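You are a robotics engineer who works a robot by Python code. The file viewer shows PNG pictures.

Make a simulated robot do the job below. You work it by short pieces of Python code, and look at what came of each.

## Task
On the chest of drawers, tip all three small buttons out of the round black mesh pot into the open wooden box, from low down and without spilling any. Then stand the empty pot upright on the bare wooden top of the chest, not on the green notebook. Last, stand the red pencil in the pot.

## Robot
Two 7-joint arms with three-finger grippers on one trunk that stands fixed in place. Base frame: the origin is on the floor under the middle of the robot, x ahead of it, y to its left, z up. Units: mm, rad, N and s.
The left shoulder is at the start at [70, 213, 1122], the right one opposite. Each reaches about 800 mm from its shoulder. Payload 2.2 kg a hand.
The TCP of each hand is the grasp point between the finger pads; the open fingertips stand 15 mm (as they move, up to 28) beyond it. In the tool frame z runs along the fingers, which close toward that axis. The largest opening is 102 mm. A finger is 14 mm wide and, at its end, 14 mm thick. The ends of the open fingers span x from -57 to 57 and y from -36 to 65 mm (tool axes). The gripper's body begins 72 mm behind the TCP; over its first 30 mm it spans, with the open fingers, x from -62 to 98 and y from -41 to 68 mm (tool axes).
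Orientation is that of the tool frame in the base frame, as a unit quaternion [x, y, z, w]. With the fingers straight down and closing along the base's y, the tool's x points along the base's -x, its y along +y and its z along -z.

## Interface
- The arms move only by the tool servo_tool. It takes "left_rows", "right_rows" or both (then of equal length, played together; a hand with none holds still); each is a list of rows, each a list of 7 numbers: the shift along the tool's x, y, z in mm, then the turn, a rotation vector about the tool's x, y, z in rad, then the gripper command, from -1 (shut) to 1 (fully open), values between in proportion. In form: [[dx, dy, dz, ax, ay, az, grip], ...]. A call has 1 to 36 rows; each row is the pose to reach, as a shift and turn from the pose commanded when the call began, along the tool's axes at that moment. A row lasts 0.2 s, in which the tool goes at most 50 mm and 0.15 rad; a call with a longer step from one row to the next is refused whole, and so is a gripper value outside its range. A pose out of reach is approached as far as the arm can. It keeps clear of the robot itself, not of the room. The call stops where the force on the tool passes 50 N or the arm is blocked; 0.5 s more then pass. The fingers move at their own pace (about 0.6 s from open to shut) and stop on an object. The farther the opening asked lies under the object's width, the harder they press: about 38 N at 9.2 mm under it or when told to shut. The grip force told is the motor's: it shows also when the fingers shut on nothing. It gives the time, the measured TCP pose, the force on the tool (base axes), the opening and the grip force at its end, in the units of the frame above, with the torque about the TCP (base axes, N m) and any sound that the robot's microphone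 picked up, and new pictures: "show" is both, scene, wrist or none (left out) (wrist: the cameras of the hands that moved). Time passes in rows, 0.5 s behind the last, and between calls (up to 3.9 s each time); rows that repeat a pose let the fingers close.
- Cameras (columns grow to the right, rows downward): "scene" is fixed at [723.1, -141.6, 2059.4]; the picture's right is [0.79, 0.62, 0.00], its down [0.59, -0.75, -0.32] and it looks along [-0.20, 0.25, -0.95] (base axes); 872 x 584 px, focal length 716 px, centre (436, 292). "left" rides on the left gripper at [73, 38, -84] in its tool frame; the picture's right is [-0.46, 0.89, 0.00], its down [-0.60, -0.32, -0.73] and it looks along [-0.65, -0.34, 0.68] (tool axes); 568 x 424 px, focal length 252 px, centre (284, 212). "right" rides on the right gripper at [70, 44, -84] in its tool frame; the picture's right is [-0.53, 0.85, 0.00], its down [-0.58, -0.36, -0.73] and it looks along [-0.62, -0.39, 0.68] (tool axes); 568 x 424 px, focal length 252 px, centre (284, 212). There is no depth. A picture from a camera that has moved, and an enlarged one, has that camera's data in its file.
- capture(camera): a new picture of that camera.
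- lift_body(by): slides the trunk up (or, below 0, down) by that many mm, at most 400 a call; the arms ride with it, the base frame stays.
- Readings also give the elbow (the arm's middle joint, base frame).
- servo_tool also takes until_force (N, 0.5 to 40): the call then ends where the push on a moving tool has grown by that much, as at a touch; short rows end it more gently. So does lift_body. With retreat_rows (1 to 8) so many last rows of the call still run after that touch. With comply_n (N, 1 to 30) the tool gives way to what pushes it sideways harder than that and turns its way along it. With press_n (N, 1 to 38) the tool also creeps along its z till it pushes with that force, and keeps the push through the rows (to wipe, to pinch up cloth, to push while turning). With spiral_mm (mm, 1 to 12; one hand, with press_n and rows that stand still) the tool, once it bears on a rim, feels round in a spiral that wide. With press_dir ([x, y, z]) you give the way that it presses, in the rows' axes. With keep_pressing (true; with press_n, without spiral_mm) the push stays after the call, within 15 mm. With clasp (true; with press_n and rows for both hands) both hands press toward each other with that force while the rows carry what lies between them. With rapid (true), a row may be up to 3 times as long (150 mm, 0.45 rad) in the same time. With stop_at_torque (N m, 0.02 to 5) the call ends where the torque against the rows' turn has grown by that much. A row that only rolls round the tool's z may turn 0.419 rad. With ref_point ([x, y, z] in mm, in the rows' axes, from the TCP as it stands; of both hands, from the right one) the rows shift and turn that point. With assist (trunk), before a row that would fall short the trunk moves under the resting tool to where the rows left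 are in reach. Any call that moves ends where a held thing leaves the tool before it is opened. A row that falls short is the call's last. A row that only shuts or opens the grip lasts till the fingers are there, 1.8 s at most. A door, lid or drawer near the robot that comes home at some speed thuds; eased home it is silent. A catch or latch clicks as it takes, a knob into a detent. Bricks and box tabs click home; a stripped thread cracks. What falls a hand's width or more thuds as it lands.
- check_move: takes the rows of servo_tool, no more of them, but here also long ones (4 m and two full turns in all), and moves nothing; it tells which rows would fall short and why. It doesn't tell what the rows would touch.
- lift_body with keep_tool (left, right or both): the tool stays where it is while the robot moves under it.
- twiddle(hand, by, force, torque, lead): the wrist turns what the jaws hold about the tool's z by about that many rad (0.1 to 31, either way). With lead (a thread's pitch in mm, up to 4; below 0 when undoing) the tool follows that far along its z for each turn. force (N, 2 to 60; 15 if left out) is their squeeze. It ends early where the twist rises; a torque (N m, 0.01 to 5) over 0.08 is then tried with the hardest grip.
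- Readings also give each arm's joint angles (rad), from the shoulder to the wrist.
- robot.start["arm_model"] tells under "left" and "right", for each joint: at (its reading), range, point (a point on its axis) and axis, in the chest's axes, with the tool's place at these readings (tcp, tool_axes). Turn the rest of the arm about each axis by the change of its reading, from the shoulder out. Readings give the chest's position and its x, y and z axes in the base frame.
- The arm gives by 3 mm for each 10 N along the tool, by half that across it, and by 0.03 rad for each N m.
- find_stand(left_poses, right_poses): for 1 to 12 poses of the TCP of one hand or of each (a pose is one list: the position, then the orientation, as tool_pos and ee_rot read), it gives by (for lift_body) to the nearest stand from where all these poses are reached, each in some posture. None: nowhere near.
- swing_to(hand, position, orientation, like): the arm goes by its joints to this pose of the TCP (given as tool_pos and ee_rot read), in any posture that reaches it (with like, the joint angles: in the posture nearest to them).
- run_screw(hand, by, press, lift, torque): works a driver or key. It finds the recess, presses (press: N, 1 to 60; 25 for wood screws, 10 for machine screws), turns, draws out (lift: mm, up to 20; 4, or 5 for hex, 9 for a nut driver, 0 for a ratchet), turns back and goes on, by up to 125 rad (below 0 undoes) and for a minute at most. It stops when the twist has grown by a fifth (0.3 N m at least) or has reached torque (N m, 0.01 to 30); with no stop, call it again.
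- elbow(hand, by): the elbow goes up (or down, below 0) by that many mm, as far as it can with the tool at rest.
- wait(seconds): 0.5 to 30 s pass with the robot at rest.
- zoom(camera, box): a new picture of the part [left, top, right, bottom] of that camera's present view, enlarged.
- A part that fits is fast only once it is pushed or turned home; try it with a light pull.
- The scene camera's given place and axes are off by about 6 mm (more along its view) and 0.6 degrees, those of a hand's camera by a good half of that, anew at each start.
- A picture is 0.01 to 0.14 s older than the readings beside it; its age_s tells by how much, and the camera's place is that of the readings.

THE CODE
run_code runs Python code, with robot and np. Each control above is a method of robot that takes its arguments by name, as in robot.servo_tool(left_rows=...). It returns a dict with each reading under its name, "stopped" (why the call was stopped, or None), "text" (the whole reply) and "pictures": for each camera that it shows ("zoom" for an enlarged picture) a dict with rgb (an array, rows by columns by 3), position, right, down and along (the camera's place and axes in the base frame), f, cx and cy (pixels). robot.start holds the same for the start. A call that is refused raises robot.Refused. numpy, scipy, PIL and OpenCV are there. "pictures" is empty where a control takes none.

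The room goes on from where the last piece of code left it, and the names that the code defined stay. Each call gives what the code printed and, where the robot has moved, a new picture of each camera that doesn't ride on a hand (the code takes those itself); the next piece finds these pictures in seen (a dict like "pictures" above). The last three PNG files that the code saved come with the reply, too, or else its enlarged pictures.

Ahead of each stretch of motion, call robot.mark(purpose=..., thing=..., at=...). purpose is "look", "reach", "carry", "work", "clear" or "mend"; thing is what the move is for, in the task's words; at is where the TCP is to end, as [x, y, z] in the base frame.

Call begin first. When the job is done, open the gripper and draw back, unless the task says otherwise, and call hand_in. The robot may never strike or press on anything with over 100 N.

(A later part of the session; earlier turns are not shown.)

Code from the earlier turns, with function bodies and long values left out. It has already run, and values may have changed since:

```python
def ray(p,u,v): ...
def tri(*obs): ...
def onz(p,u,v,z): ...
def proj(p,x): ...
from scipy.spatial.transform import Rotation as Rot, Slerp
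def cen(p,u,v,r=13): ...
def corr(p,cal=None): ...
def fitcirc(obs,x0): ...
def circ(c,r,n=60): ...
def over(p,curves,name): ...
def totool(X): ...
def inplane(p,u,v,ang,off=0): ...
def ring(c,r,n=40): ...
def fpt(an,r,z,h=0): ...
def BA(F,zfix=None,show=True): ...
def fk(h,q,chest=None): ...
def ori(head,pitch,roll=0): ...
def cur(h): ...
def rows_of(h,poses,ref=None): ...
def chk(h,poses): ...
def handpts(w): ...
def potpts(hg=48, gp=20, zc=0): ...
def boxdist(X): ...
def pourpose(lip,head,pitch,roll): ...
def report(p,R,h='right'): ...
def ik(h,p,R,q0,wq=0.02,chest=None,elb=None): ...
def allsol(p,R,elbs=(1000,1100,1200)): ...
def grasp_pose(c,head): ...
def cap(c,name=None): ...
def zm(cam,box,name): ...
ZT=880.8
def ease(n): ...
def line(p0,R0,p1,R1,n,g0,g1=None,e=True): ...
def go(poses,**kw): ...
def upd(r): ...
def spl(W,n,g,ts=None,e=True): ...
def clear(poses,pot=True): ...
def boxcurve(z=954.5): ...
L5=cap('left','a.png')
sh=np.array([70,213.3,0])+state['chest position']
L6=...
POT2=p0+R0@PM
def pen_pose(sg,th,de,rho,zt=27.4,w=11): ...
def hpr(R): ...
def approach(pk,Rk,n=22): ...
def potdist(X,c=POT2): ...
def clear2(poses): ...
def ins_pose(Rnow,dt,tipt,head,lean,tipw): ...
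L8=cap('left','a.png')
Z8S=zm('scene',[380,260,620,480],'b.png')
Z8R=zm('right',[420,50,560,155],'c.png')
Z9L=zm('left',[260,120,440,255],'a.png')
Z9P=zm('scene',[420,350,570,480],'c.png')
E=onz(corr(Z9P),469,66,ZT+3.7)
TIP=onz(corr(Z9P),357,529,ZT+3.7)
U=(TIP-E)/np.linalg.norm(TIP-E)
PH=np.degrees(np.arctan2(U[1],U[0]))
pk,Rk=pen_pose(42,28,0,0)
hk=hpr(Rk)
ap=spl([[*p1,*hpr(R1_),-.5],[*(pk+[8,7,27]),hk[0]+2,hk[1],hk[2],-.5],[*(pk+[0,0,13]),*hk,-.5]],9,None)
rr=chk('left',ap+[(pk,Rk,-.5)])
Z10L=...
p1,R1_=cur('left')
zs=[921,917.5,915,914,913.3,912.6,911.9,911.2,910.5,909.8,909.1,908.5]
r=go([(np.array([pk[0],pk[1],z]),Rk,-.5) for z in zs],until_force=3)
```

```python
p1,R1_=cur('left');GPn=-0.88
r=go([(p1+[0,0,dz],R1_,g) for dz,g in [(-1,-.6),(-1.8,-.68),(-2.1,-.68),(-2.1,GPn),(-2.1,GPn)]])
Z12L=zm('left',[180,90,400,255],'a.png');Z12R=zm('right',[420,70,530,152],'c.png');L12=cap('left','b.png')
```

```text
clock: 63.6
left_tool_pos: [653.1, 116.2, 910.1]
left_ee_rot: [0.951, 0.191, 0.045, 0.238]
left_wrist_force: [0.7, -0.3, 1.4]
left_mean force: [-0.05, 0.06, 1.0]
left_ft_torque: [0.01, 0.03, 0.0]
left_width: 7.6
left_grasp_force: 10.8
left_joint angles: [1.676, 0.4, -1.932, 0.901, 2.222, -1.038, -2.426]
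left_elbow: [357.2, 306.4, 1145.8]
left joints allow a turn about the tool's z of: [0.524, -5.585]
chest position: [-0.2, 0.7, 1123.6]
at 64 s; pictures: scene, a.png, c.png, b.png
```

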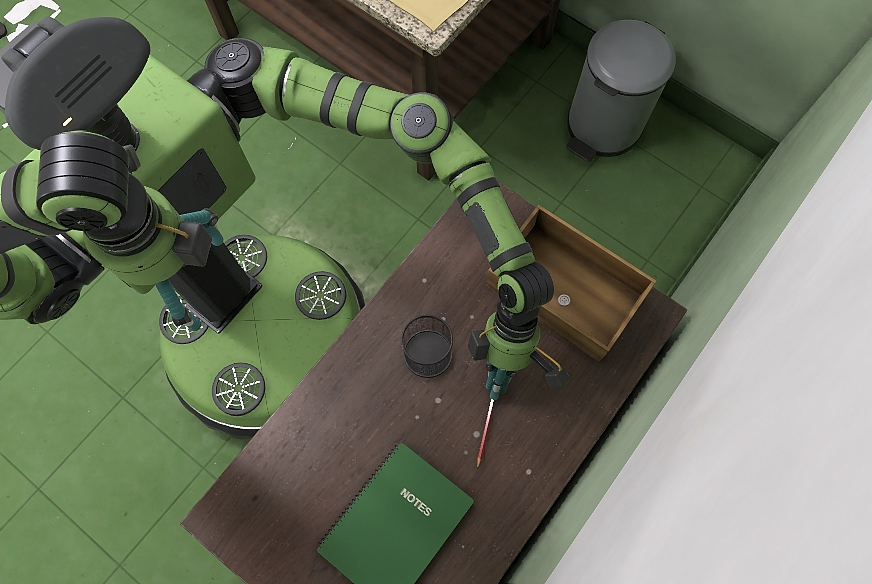

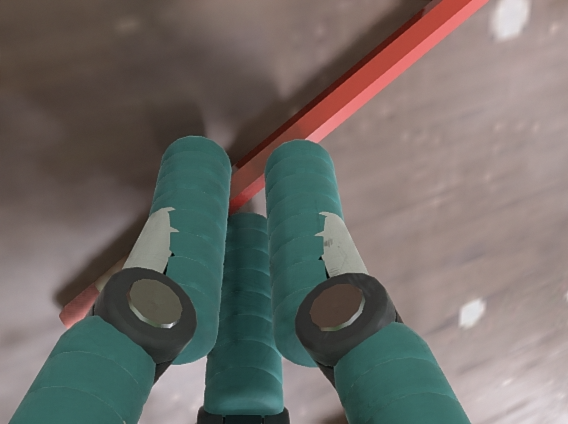

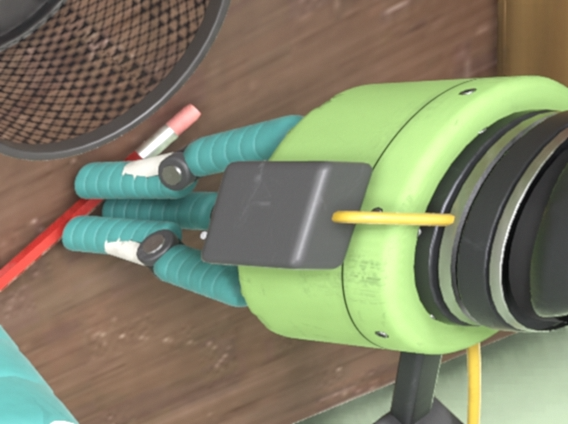

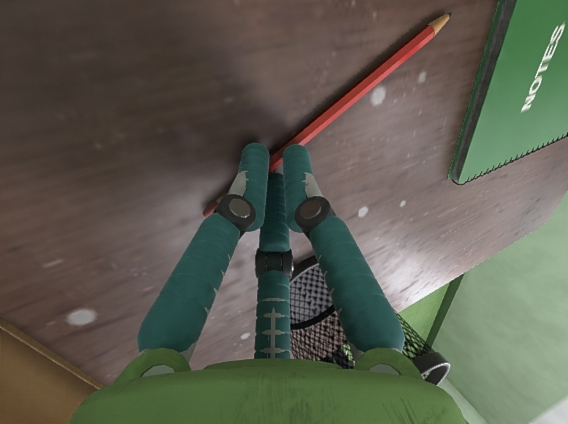

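```python
p1,R1_=cur('left')
tipt=R1_.T@(onz(corr(L12),451,14,ZT+3.7)-p1);Et=R1_.T@(onz(corr(Z12L),63,320,ZT+3.7)-p1);dt=(tipt-Et)/np.linalg.norm(tipt-Et);print(tipt,Et,dt,np.linalg.norm(tipt-Et))
pi_,Ri,d=ins_pose(R1_,dt,tipt,-66,28,[POT2[0]+7,POT2[1]-16,ZT+5])
robot.mark(purpose='carry',thing='red pencil into the pot',at=pi_.round(1).tolist())
r=go(line(p1,R1_,p1+[-2,2,60],R1_,7,GPn))
L13=cap('left','a.png');Z13S=zm('scene',[390,300,600,480],'b.png');Z13R=zm('right',[380,40,568,181],'c.png')
```

```text
[  2.78949308 108.48517524  86.76719127] [  1.43114078 -43.20732159   5.98407865] [0.00790349 0.88261405 0.47003189] 171.8673034640388
clock: 65.4
left_tool_pos: [652.1, 119.7, 969.5]
left_ee_rot: [0.951, 0.191, 0.045, 0.238]
left_wrist_force: [0.4, -0.4, -0.9]
left_ft_torque: [-0.05, 0.02, -0.01]
left_width: 7.6
left_grasp_force: 10.8
left_joint angles: [1.768, 0.419, -1.883, 0.915, 2.204, -1.147, -2.379]
left_elbow: [352.9, 312.6, 1173.3]
left joints allow a turn about the tool's z of: [0.698, -5.585]
chest position: [-0.1, 0.6, 1123.5]
at 65 s; pictures: scene, a.png, b.png, c.png
```

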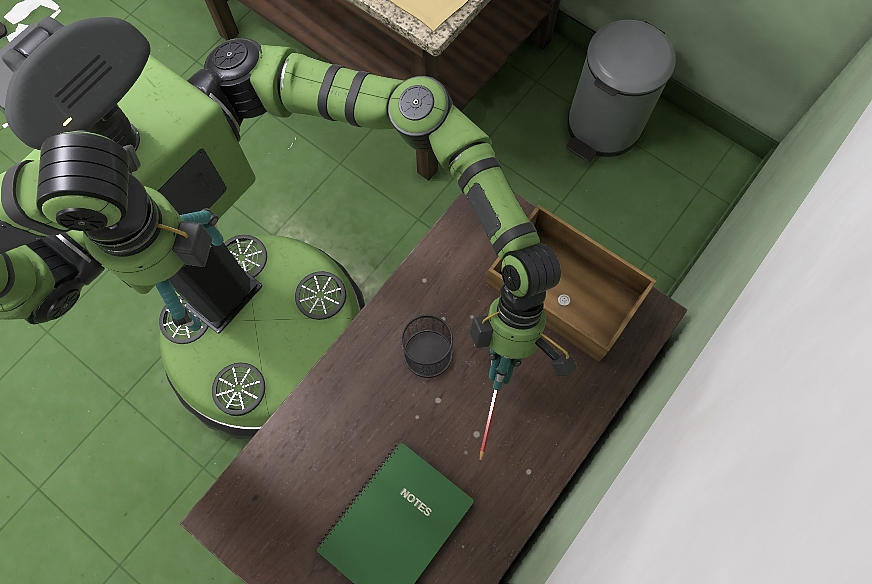

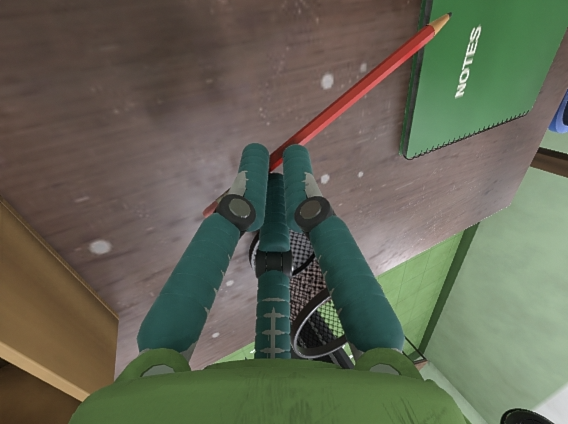

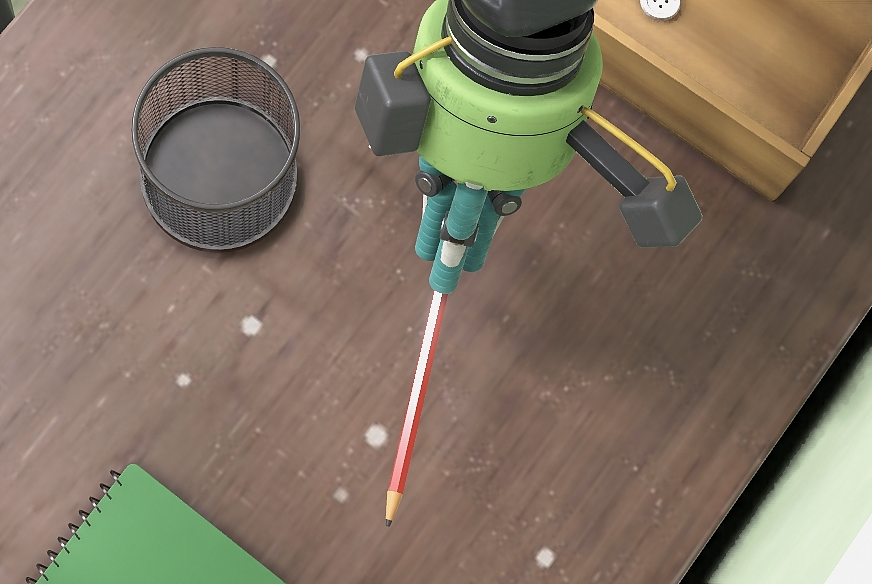

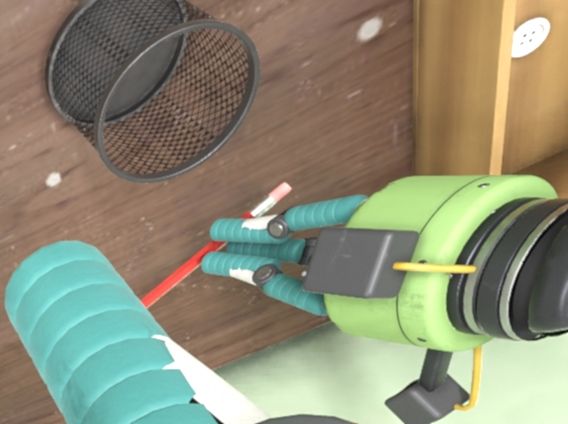

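```python
p1,R1_=cur('left')
t=tri((corr(Z13S),388,527),(corr(L13),451,14));e=tri((corr(Z13R),289,186),(corr(L13),204.5,214.5));print(t,e)
tipt=R1_.T@(t[0]-p1);Et=R1_.T@(e[0]-p1);dt=(tipt-Et)/np.linalg.norm(tipt-Et);print(tipt,Et,dt,np.linalg.norm(tipt-Et))
rim2=fitcirc([(Z13S,[(132,128),(216,47),(300,128),(216,210)]),(Z13R,[(210,20),(260,68),(140,182),(94,135)])],[529,88,978,41]);print(rim2)
POT2=np.array([*rim2[0][:2],ZT+99])
HD=-66;hv=np.array([np.cos(np.radians(HD)),np.sin(np.radians(HD)),0])
tip_end=np.array([*POT2[:2],ZT+4.5])+20*hv;tip_hov=POT2+[0,0,15]-15*hv
pi_,Ri,d=ins_pose(R1_,dt,tipt,HD,28,tip_end);ph_=pi_+tip_hov-tip_end
tip0=p1+R1_@tipt;sl=Slerp([0,1],Rot.from_matrix([R1_,Ri]))
path=[]
for u in ease(15):
    c1=tip0+[-15,20,70];c2=tip_hov+[15,-10,35]
    tp=(1-u)**3*tip0+3*u*(1-u)**2*c1+3*u*u*(1-u)*c2+u**3*tip_hov;R=sl(u).as_matrix();path.append((tp-R@tipt,R,GPn))
def penclear(path): print('pencil-pot',[round(potdist(p+np.linspace(Et,tipt-14*dt,80)@R.T,POT2).min()-3.7,1) for p,R,g in path])
clear2(path+[(pi_,Ri,GPn),(pi_,Ri,-.4)]);penclear(path+[(pi_,Ri,GPn)]);print(np.round([x[0] for x in path]),pi_)
rr=chk('left',path+[(pi_,Ri,GPn)])
if 'every row' in rr['text'] and abs(np.linalg.norm(tipt-Et)-175)<5 and np.hypot(POT2[0]-529,POT2[1]-88)<5:
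    r=go(path)
    L14=cap('left','a.png');Z14S=zm('scene',[330,230,560,430],'b.png');Z14R=zm('right',[380,10,568,181],'c.png')
```

```text
(array([706.8,  -8.3, 941.4]), [1.0, 1.0]) (array([638.6, 152.3, 943.7]), [0.4, 0.4])
[  1.37130362 109.64837692  90.22778377] [  0.22452031 -43.27072095   6.1841975 ] [0.00657197 0.87634678 0.48163589] 174.49610310835024
(array([529.2,  88.2, 976.2,  41.2]), array([-0.6,  0.1, -0.1, -0.6, -0.1,  0.3,  0.1,  1. ]))
box [ 92. 104. 117. 125. 131. 139. 148. 158. 166. 172. 177. 180. 181. 182. 182. 129. 120.] 
pot [ 61.  63.  65.  63.  67.  78.  93. 106. 116. 123. 127. 127. 125. 124. 123.  15.  16.] 
step 114.95760087962866 0.10674193476537405
pencil-pot [np.float64(82.6), np.float64(81.2), np.float64(75.9), np.float64(71.8), np.float64(69.4), np.float64(65.9), np.float64(57.8), np.float64(44.1), np.float64(36.8), np.float64(38.3), np.float64(40.4), np.float64(36.5), np.float64(31.3), np.float64(27.6), np.float64(26.4), np.float64(1.0)]
[[ 652.  120.  974.]
 [ 650.  121.  987.]
 [ 645.  124. 1005.]
 [ 636.  128. 1027.]
 [ 622.  133. 1051.]
 [ 604.  139. 1073.]
 [ 584.  145. 1094.]
 [ 562.  150. 1110.]
 [ 543.  153. 1123.]
 [ 526.  153. 1130.]
 [ 515.  152. 1134.]
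 [ 508.  149. 1134.]
 [ 506.  145. 1133.]
 [ 505.  142. 1131.]
 [ 505.  140. 1130.]] [ 519.57610957  108.36173663 1020.84801008]
every row is in reach
clock: 68.7
left_tool_pos: [504.6, 139.3, 1129.1]
left_ee_rot: [0.938, 0.196, -0.06, -0.278]
left_wrist_force: [0.1, -0.1, -0.3]
left_ft_torque: [0.01, 0.0, -0.04]
left_width: 7.6
left_grasp_force: 10.6
left_joint angles: [2.257, -0.04, -2.36, 0.895, 2.271, -2.014, -2.182]
left_elbow: [316.5, 178.3, 1298.0]
left joints allow a turn about the tool's z of: [0.698, -5.236]
chest position: [0.1, 0.7, 1123.6]
at 69 s; pictures: scene, a.png, b.png, c.png
```

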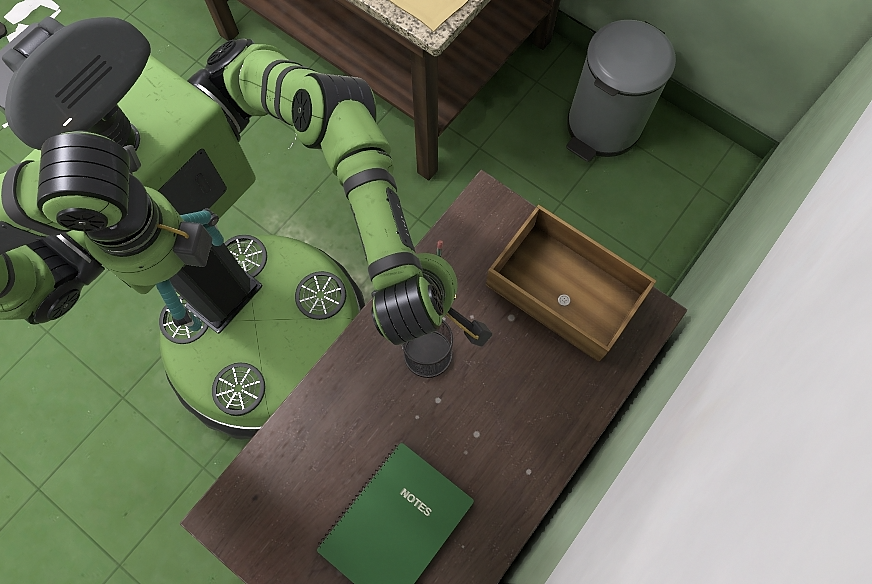

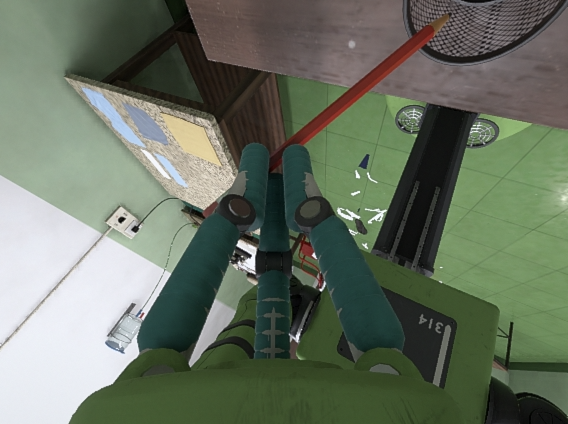

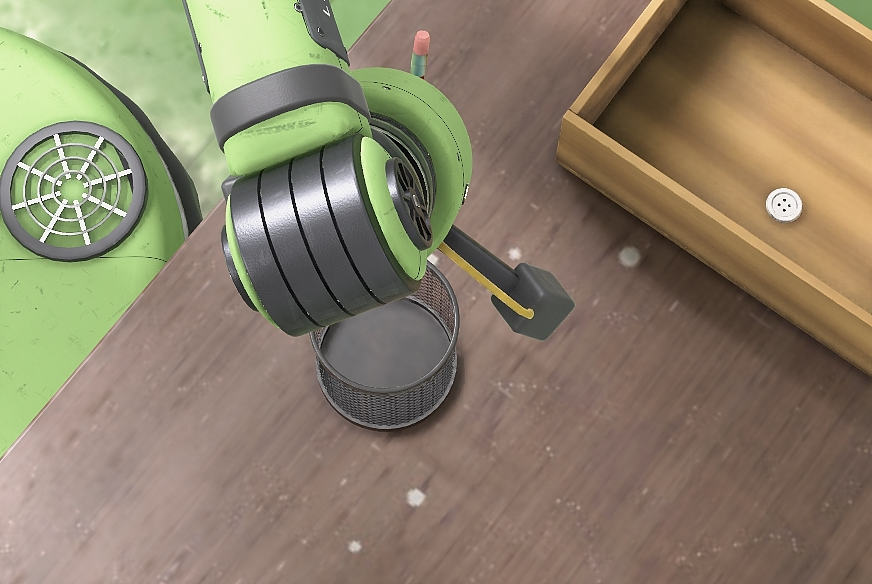

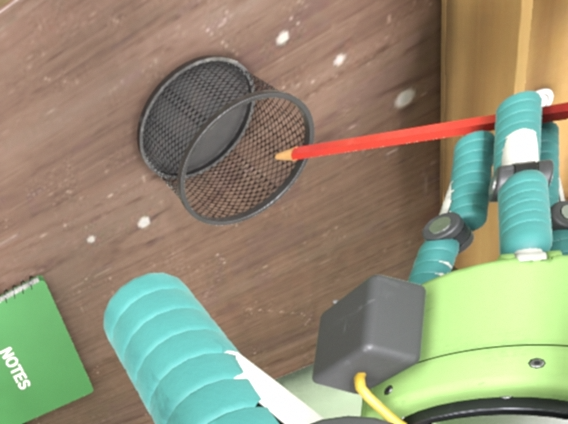

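```python
p1,R1_=cur('left')
t=tri((corr(Z14R),273,157),(corr(L14),451,14));print(t,p1+R1_@tipt,tip_hov)
pi2=tip_end+1.0*hv-Ri@tipt
path=line(p1,R1_,pi2,Ri,12,GPn);penclear(path)
if np.linalg.norm(t[0]-(p1+R1_@tipt))<6:
    r=go(path)
    L15=cap('left','a.png');Z15S=zm('scene',[360,270,520,400],'b.png');Z15R=zm('right',[390,15,550,135],'c.png')
```

```text
(array([523.4,  98.3, 996.9]), [0.6, 0.6]) [522.54095129 100.56909054 993.6609402 ] [523.09895035 101.90318186 994.8       ]
pencil-pot [np.float64(24.4), np.float64(21.2), np.float64(18.6), np.float64(16.5), np.float64(14.2), np.float64(11.7), np.float64(9.2), np.float64(7.0), np.float64(4.9), np.float64(3.3), np.float64(2.2), np.float64(1.8)]
clock: 71.8
left_tool_pos: [520.2, 108.9, 1021.9]
left_ee_rot: [0.938, 0.195, -0.061, -0.28]
left_wrist_force: [0.2, 0.5, 0.2]
left_ft_torque: [-0.01, -0.01, 0.01]
left_width: 7.6
left_grasp_force: 10.7
left_joint angles: [2.044, -0.089, -2.321, 0.906, 2.196, -1.873, -2.042]
left_elbow: [345.7, 165.3, 1241.0]
left joints allow a turn about the tool's z of: [1.047, -5.061]
chest position: [-0.1, 0.8, 1123.6]
at 72 s; pictures: scene, a.png, b.png, c.png
```

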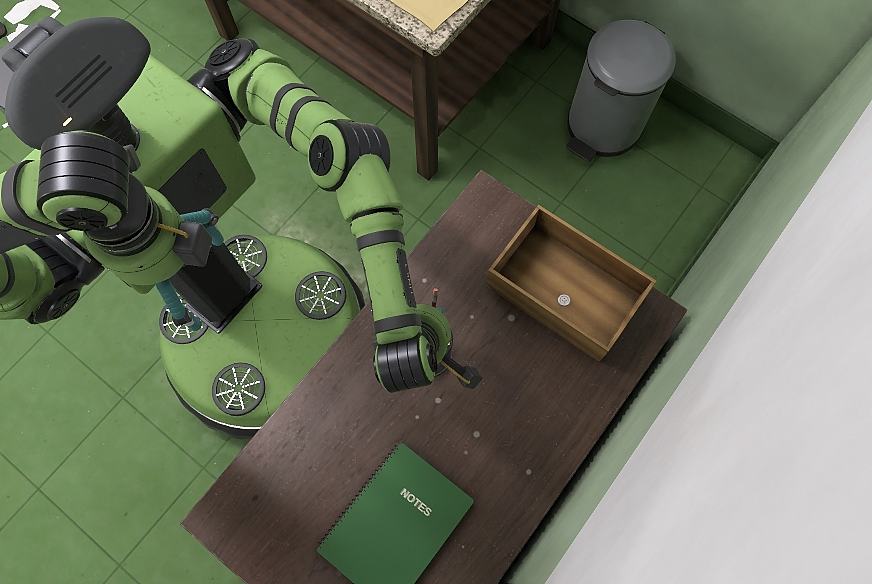

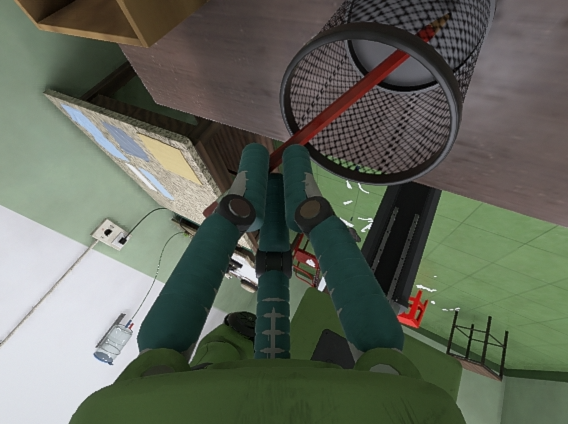

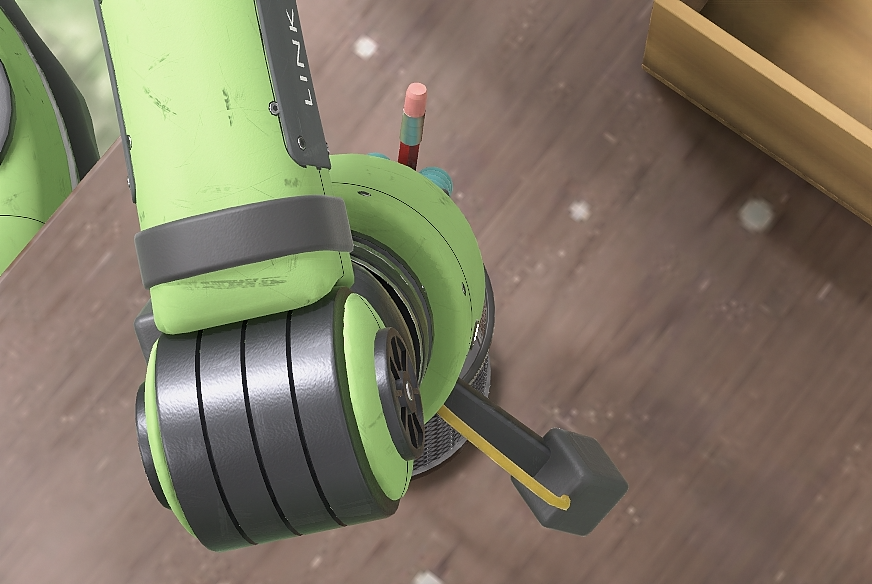

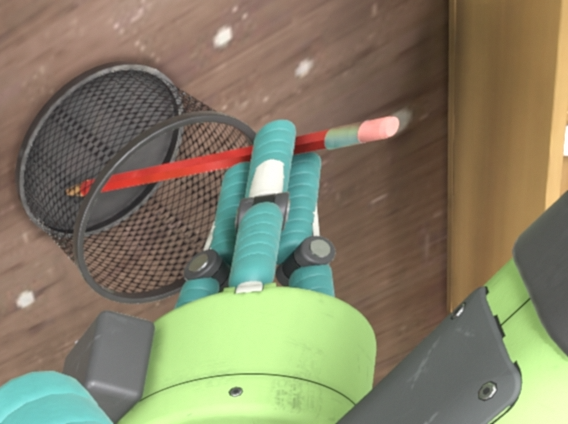

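```python
p1,R1_=cur('left');z=R1_[:,2]
pe=np.array([520,55,1150.]);Re=ori(-67,92);sl=Slerp([0,1],Rot.from_matrix([R1_,Re]))
a=p1+[0,0,-1.5]
path=[(a,R1_,GPn),(a,R1_,-.65),(a,R1_,-.4),(a,R1_,-.4)]
for u in ease(12):
    c1=a-60*z;c2=np.array([535,55,1110.])
    path.append(((1-u)**3*a+3*u*(1-u)**2*c1+3*u*u*(1-u)*c2+u**3*pe,sl(u).as_matrix(),-.4+1.4*np.clip((u-.3)/.6,0,1)))
clear2(path)
pen=p1+np.linspace(Et,tipt,80)@R1_.T
print([round((np.linalg.norm((p+handpts(50*(g+1))[:,:3]@R.T)[:,None]-pen,axis=2).min(1)-handpts(50*(g+1))[:,3]).min()-3.7) for p,R,g in path])
rr=chk('left',path)
if 'every row' in rr['text']:
    robot.mark(purpose='clear',thing='red pencil in the pot',at=pe.tolist())
    r=go(path)
    L16=cap('left','a.png');Z16S=zm('scene',[330,190,700,480],'b.png');Z16R=zm('right',[380,0,568,141],'c.png')
```

```text
box [128. 124. 120. 120. 123. 130. 142. 157. 170. 183. 196. 208. 218. 227. 231. 233.] 
pot [ 14.  14.  15.  15.  19.  28.  41.  47.  57.  72.  91. 112. 132. 147. 153. 155.] 
step 17.880391086945142 0.06767363657239762
[0, 3, 7, 7, 9, 12, 21, 33, 46, 60, 73, 86, 97, 106, 110, 111]
every row is in reach
clock: 76.0
left_tool_pos: [521.1, 54.2, 1149.5]
left_ee_rot: [0.98, 0.2, 0.0, -0.017]
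left_wrist_force: [-0.5, 0.6, -0.5]
left_ft_torque: [0.0, -0.02, 0.01]
left_width: 99.9
left_grasp_force: 0.0
left_joint angles: [2.295, 0.096, -2.079, 0.983, 2.36, -1.709, -2.0]
left_elbow: [308.0, 215.5, 1311.1]
left joints allow a turn about the tool's z of: [1.047, -5.236]
chest position: [0.1, 0.5, 1123.5]
at 76 s; pictures: scene, a.png, b.png, c.png
```

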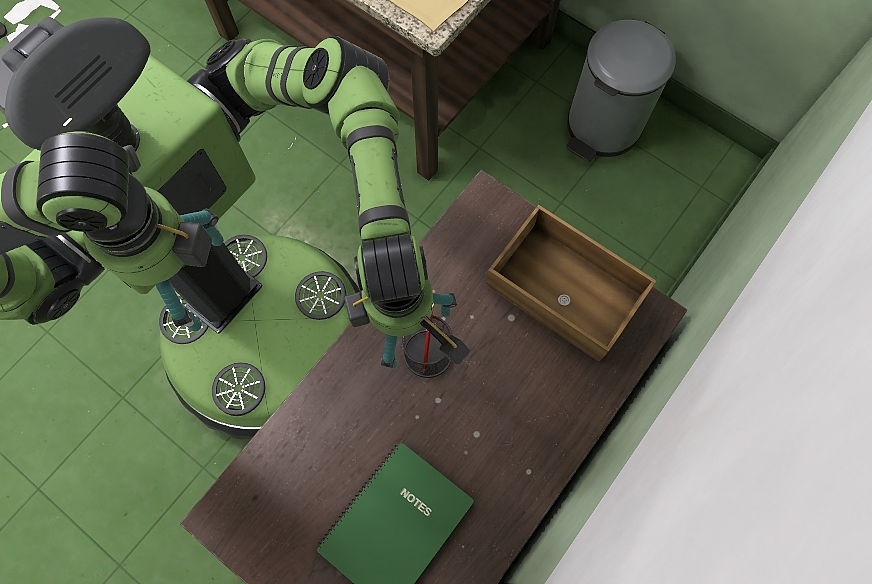

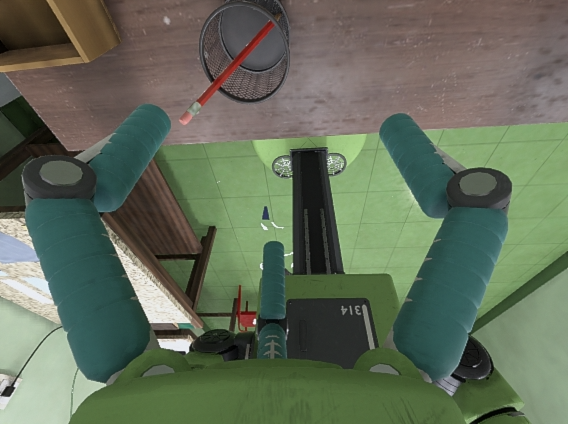

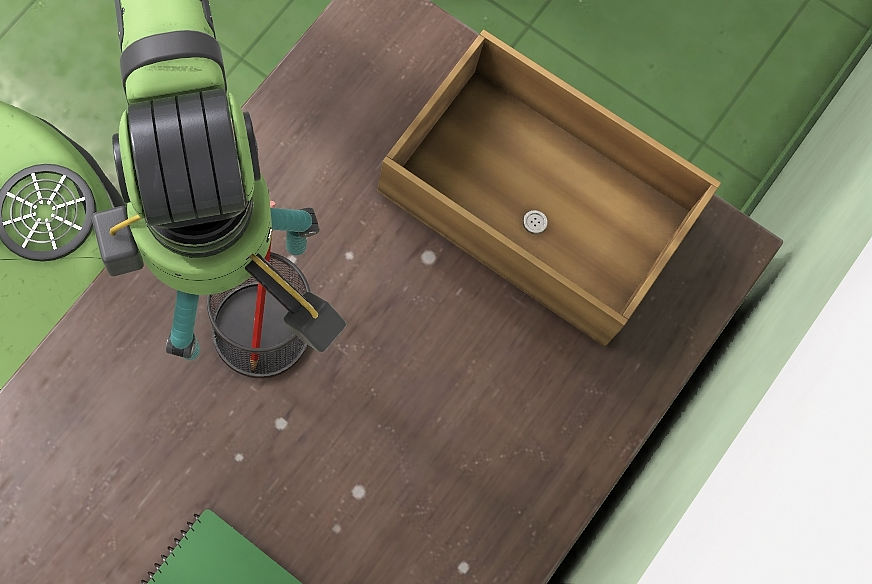

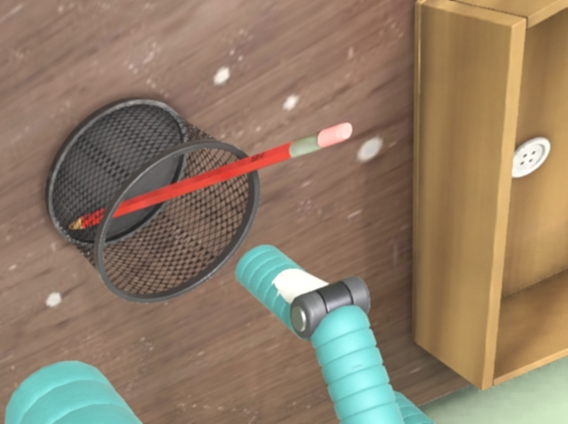

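```python
print('blue',tri((corr(L5),563,117),(corr(L6),331.9,273.3)),'white1',tri((corr(L5),487,177),(corr(L6),296.5,269.5)),'white2',onz(corr(L6),347.6,297.3,890))
r=robot.wait(seconds=3)
Z17R=zm('right',[380,0,568,141],'c.png');Z17L=zm('left',[150,0,330,135],'a.png')
e=tri((corr(Z16R),352,129),(corr(L16),183,122));t=tri((corr(Z16R),68,228),(corr(Z16S),254,370));print(e,t)
v=e[0]-t[0];print(np.linalg.norm(v),np.degrees(np.arccos(v[2]/np.linalg.norm(v))))
```

```text
blue (array([637.5, 275.5, 905.1]), [0.7, 0.7]) white1 (array([655.6, 308.3, 890.6]), [1.1, 1.1]) white2 [613.2 268.2 890. ]
(array([ 497.2,  143.8, 1027.6]), [2.0, 2.0]) (array([546. ,  57. , 884.2]), [0.9, 0.9])
174.5830461413707 34.7762609406153
at 79 s; pictures: scene, c.png, a.png
```

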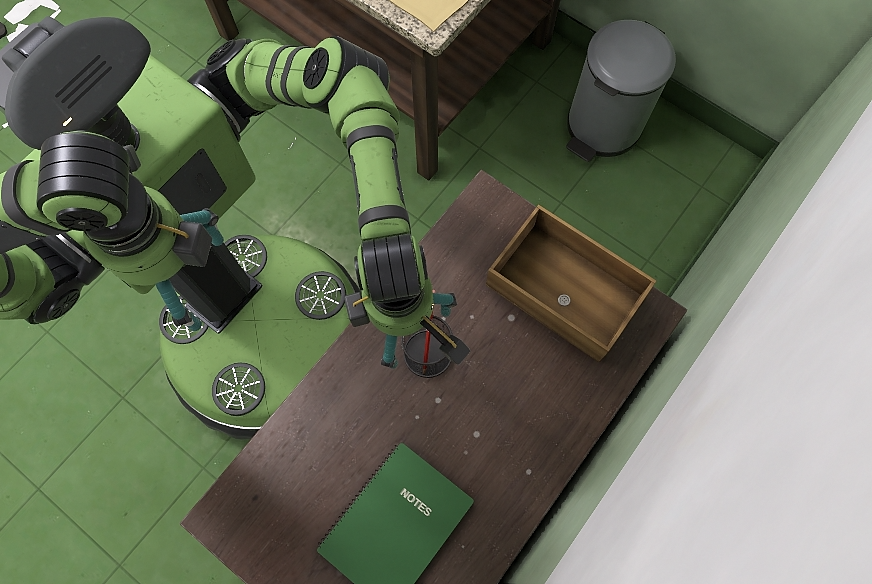

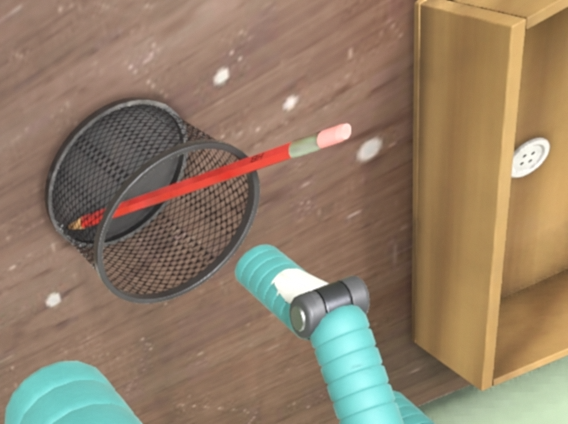

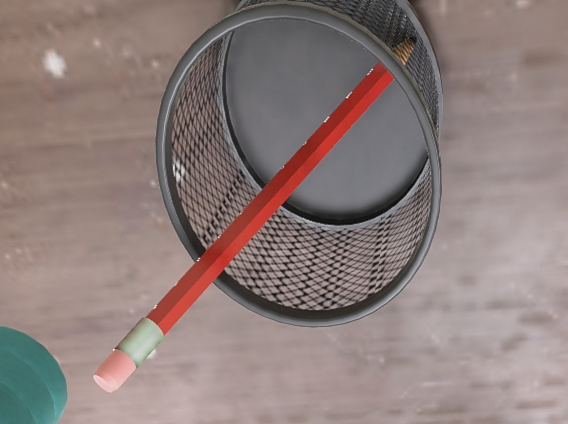

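Request:
hand_in()

```text
Handed in.
```

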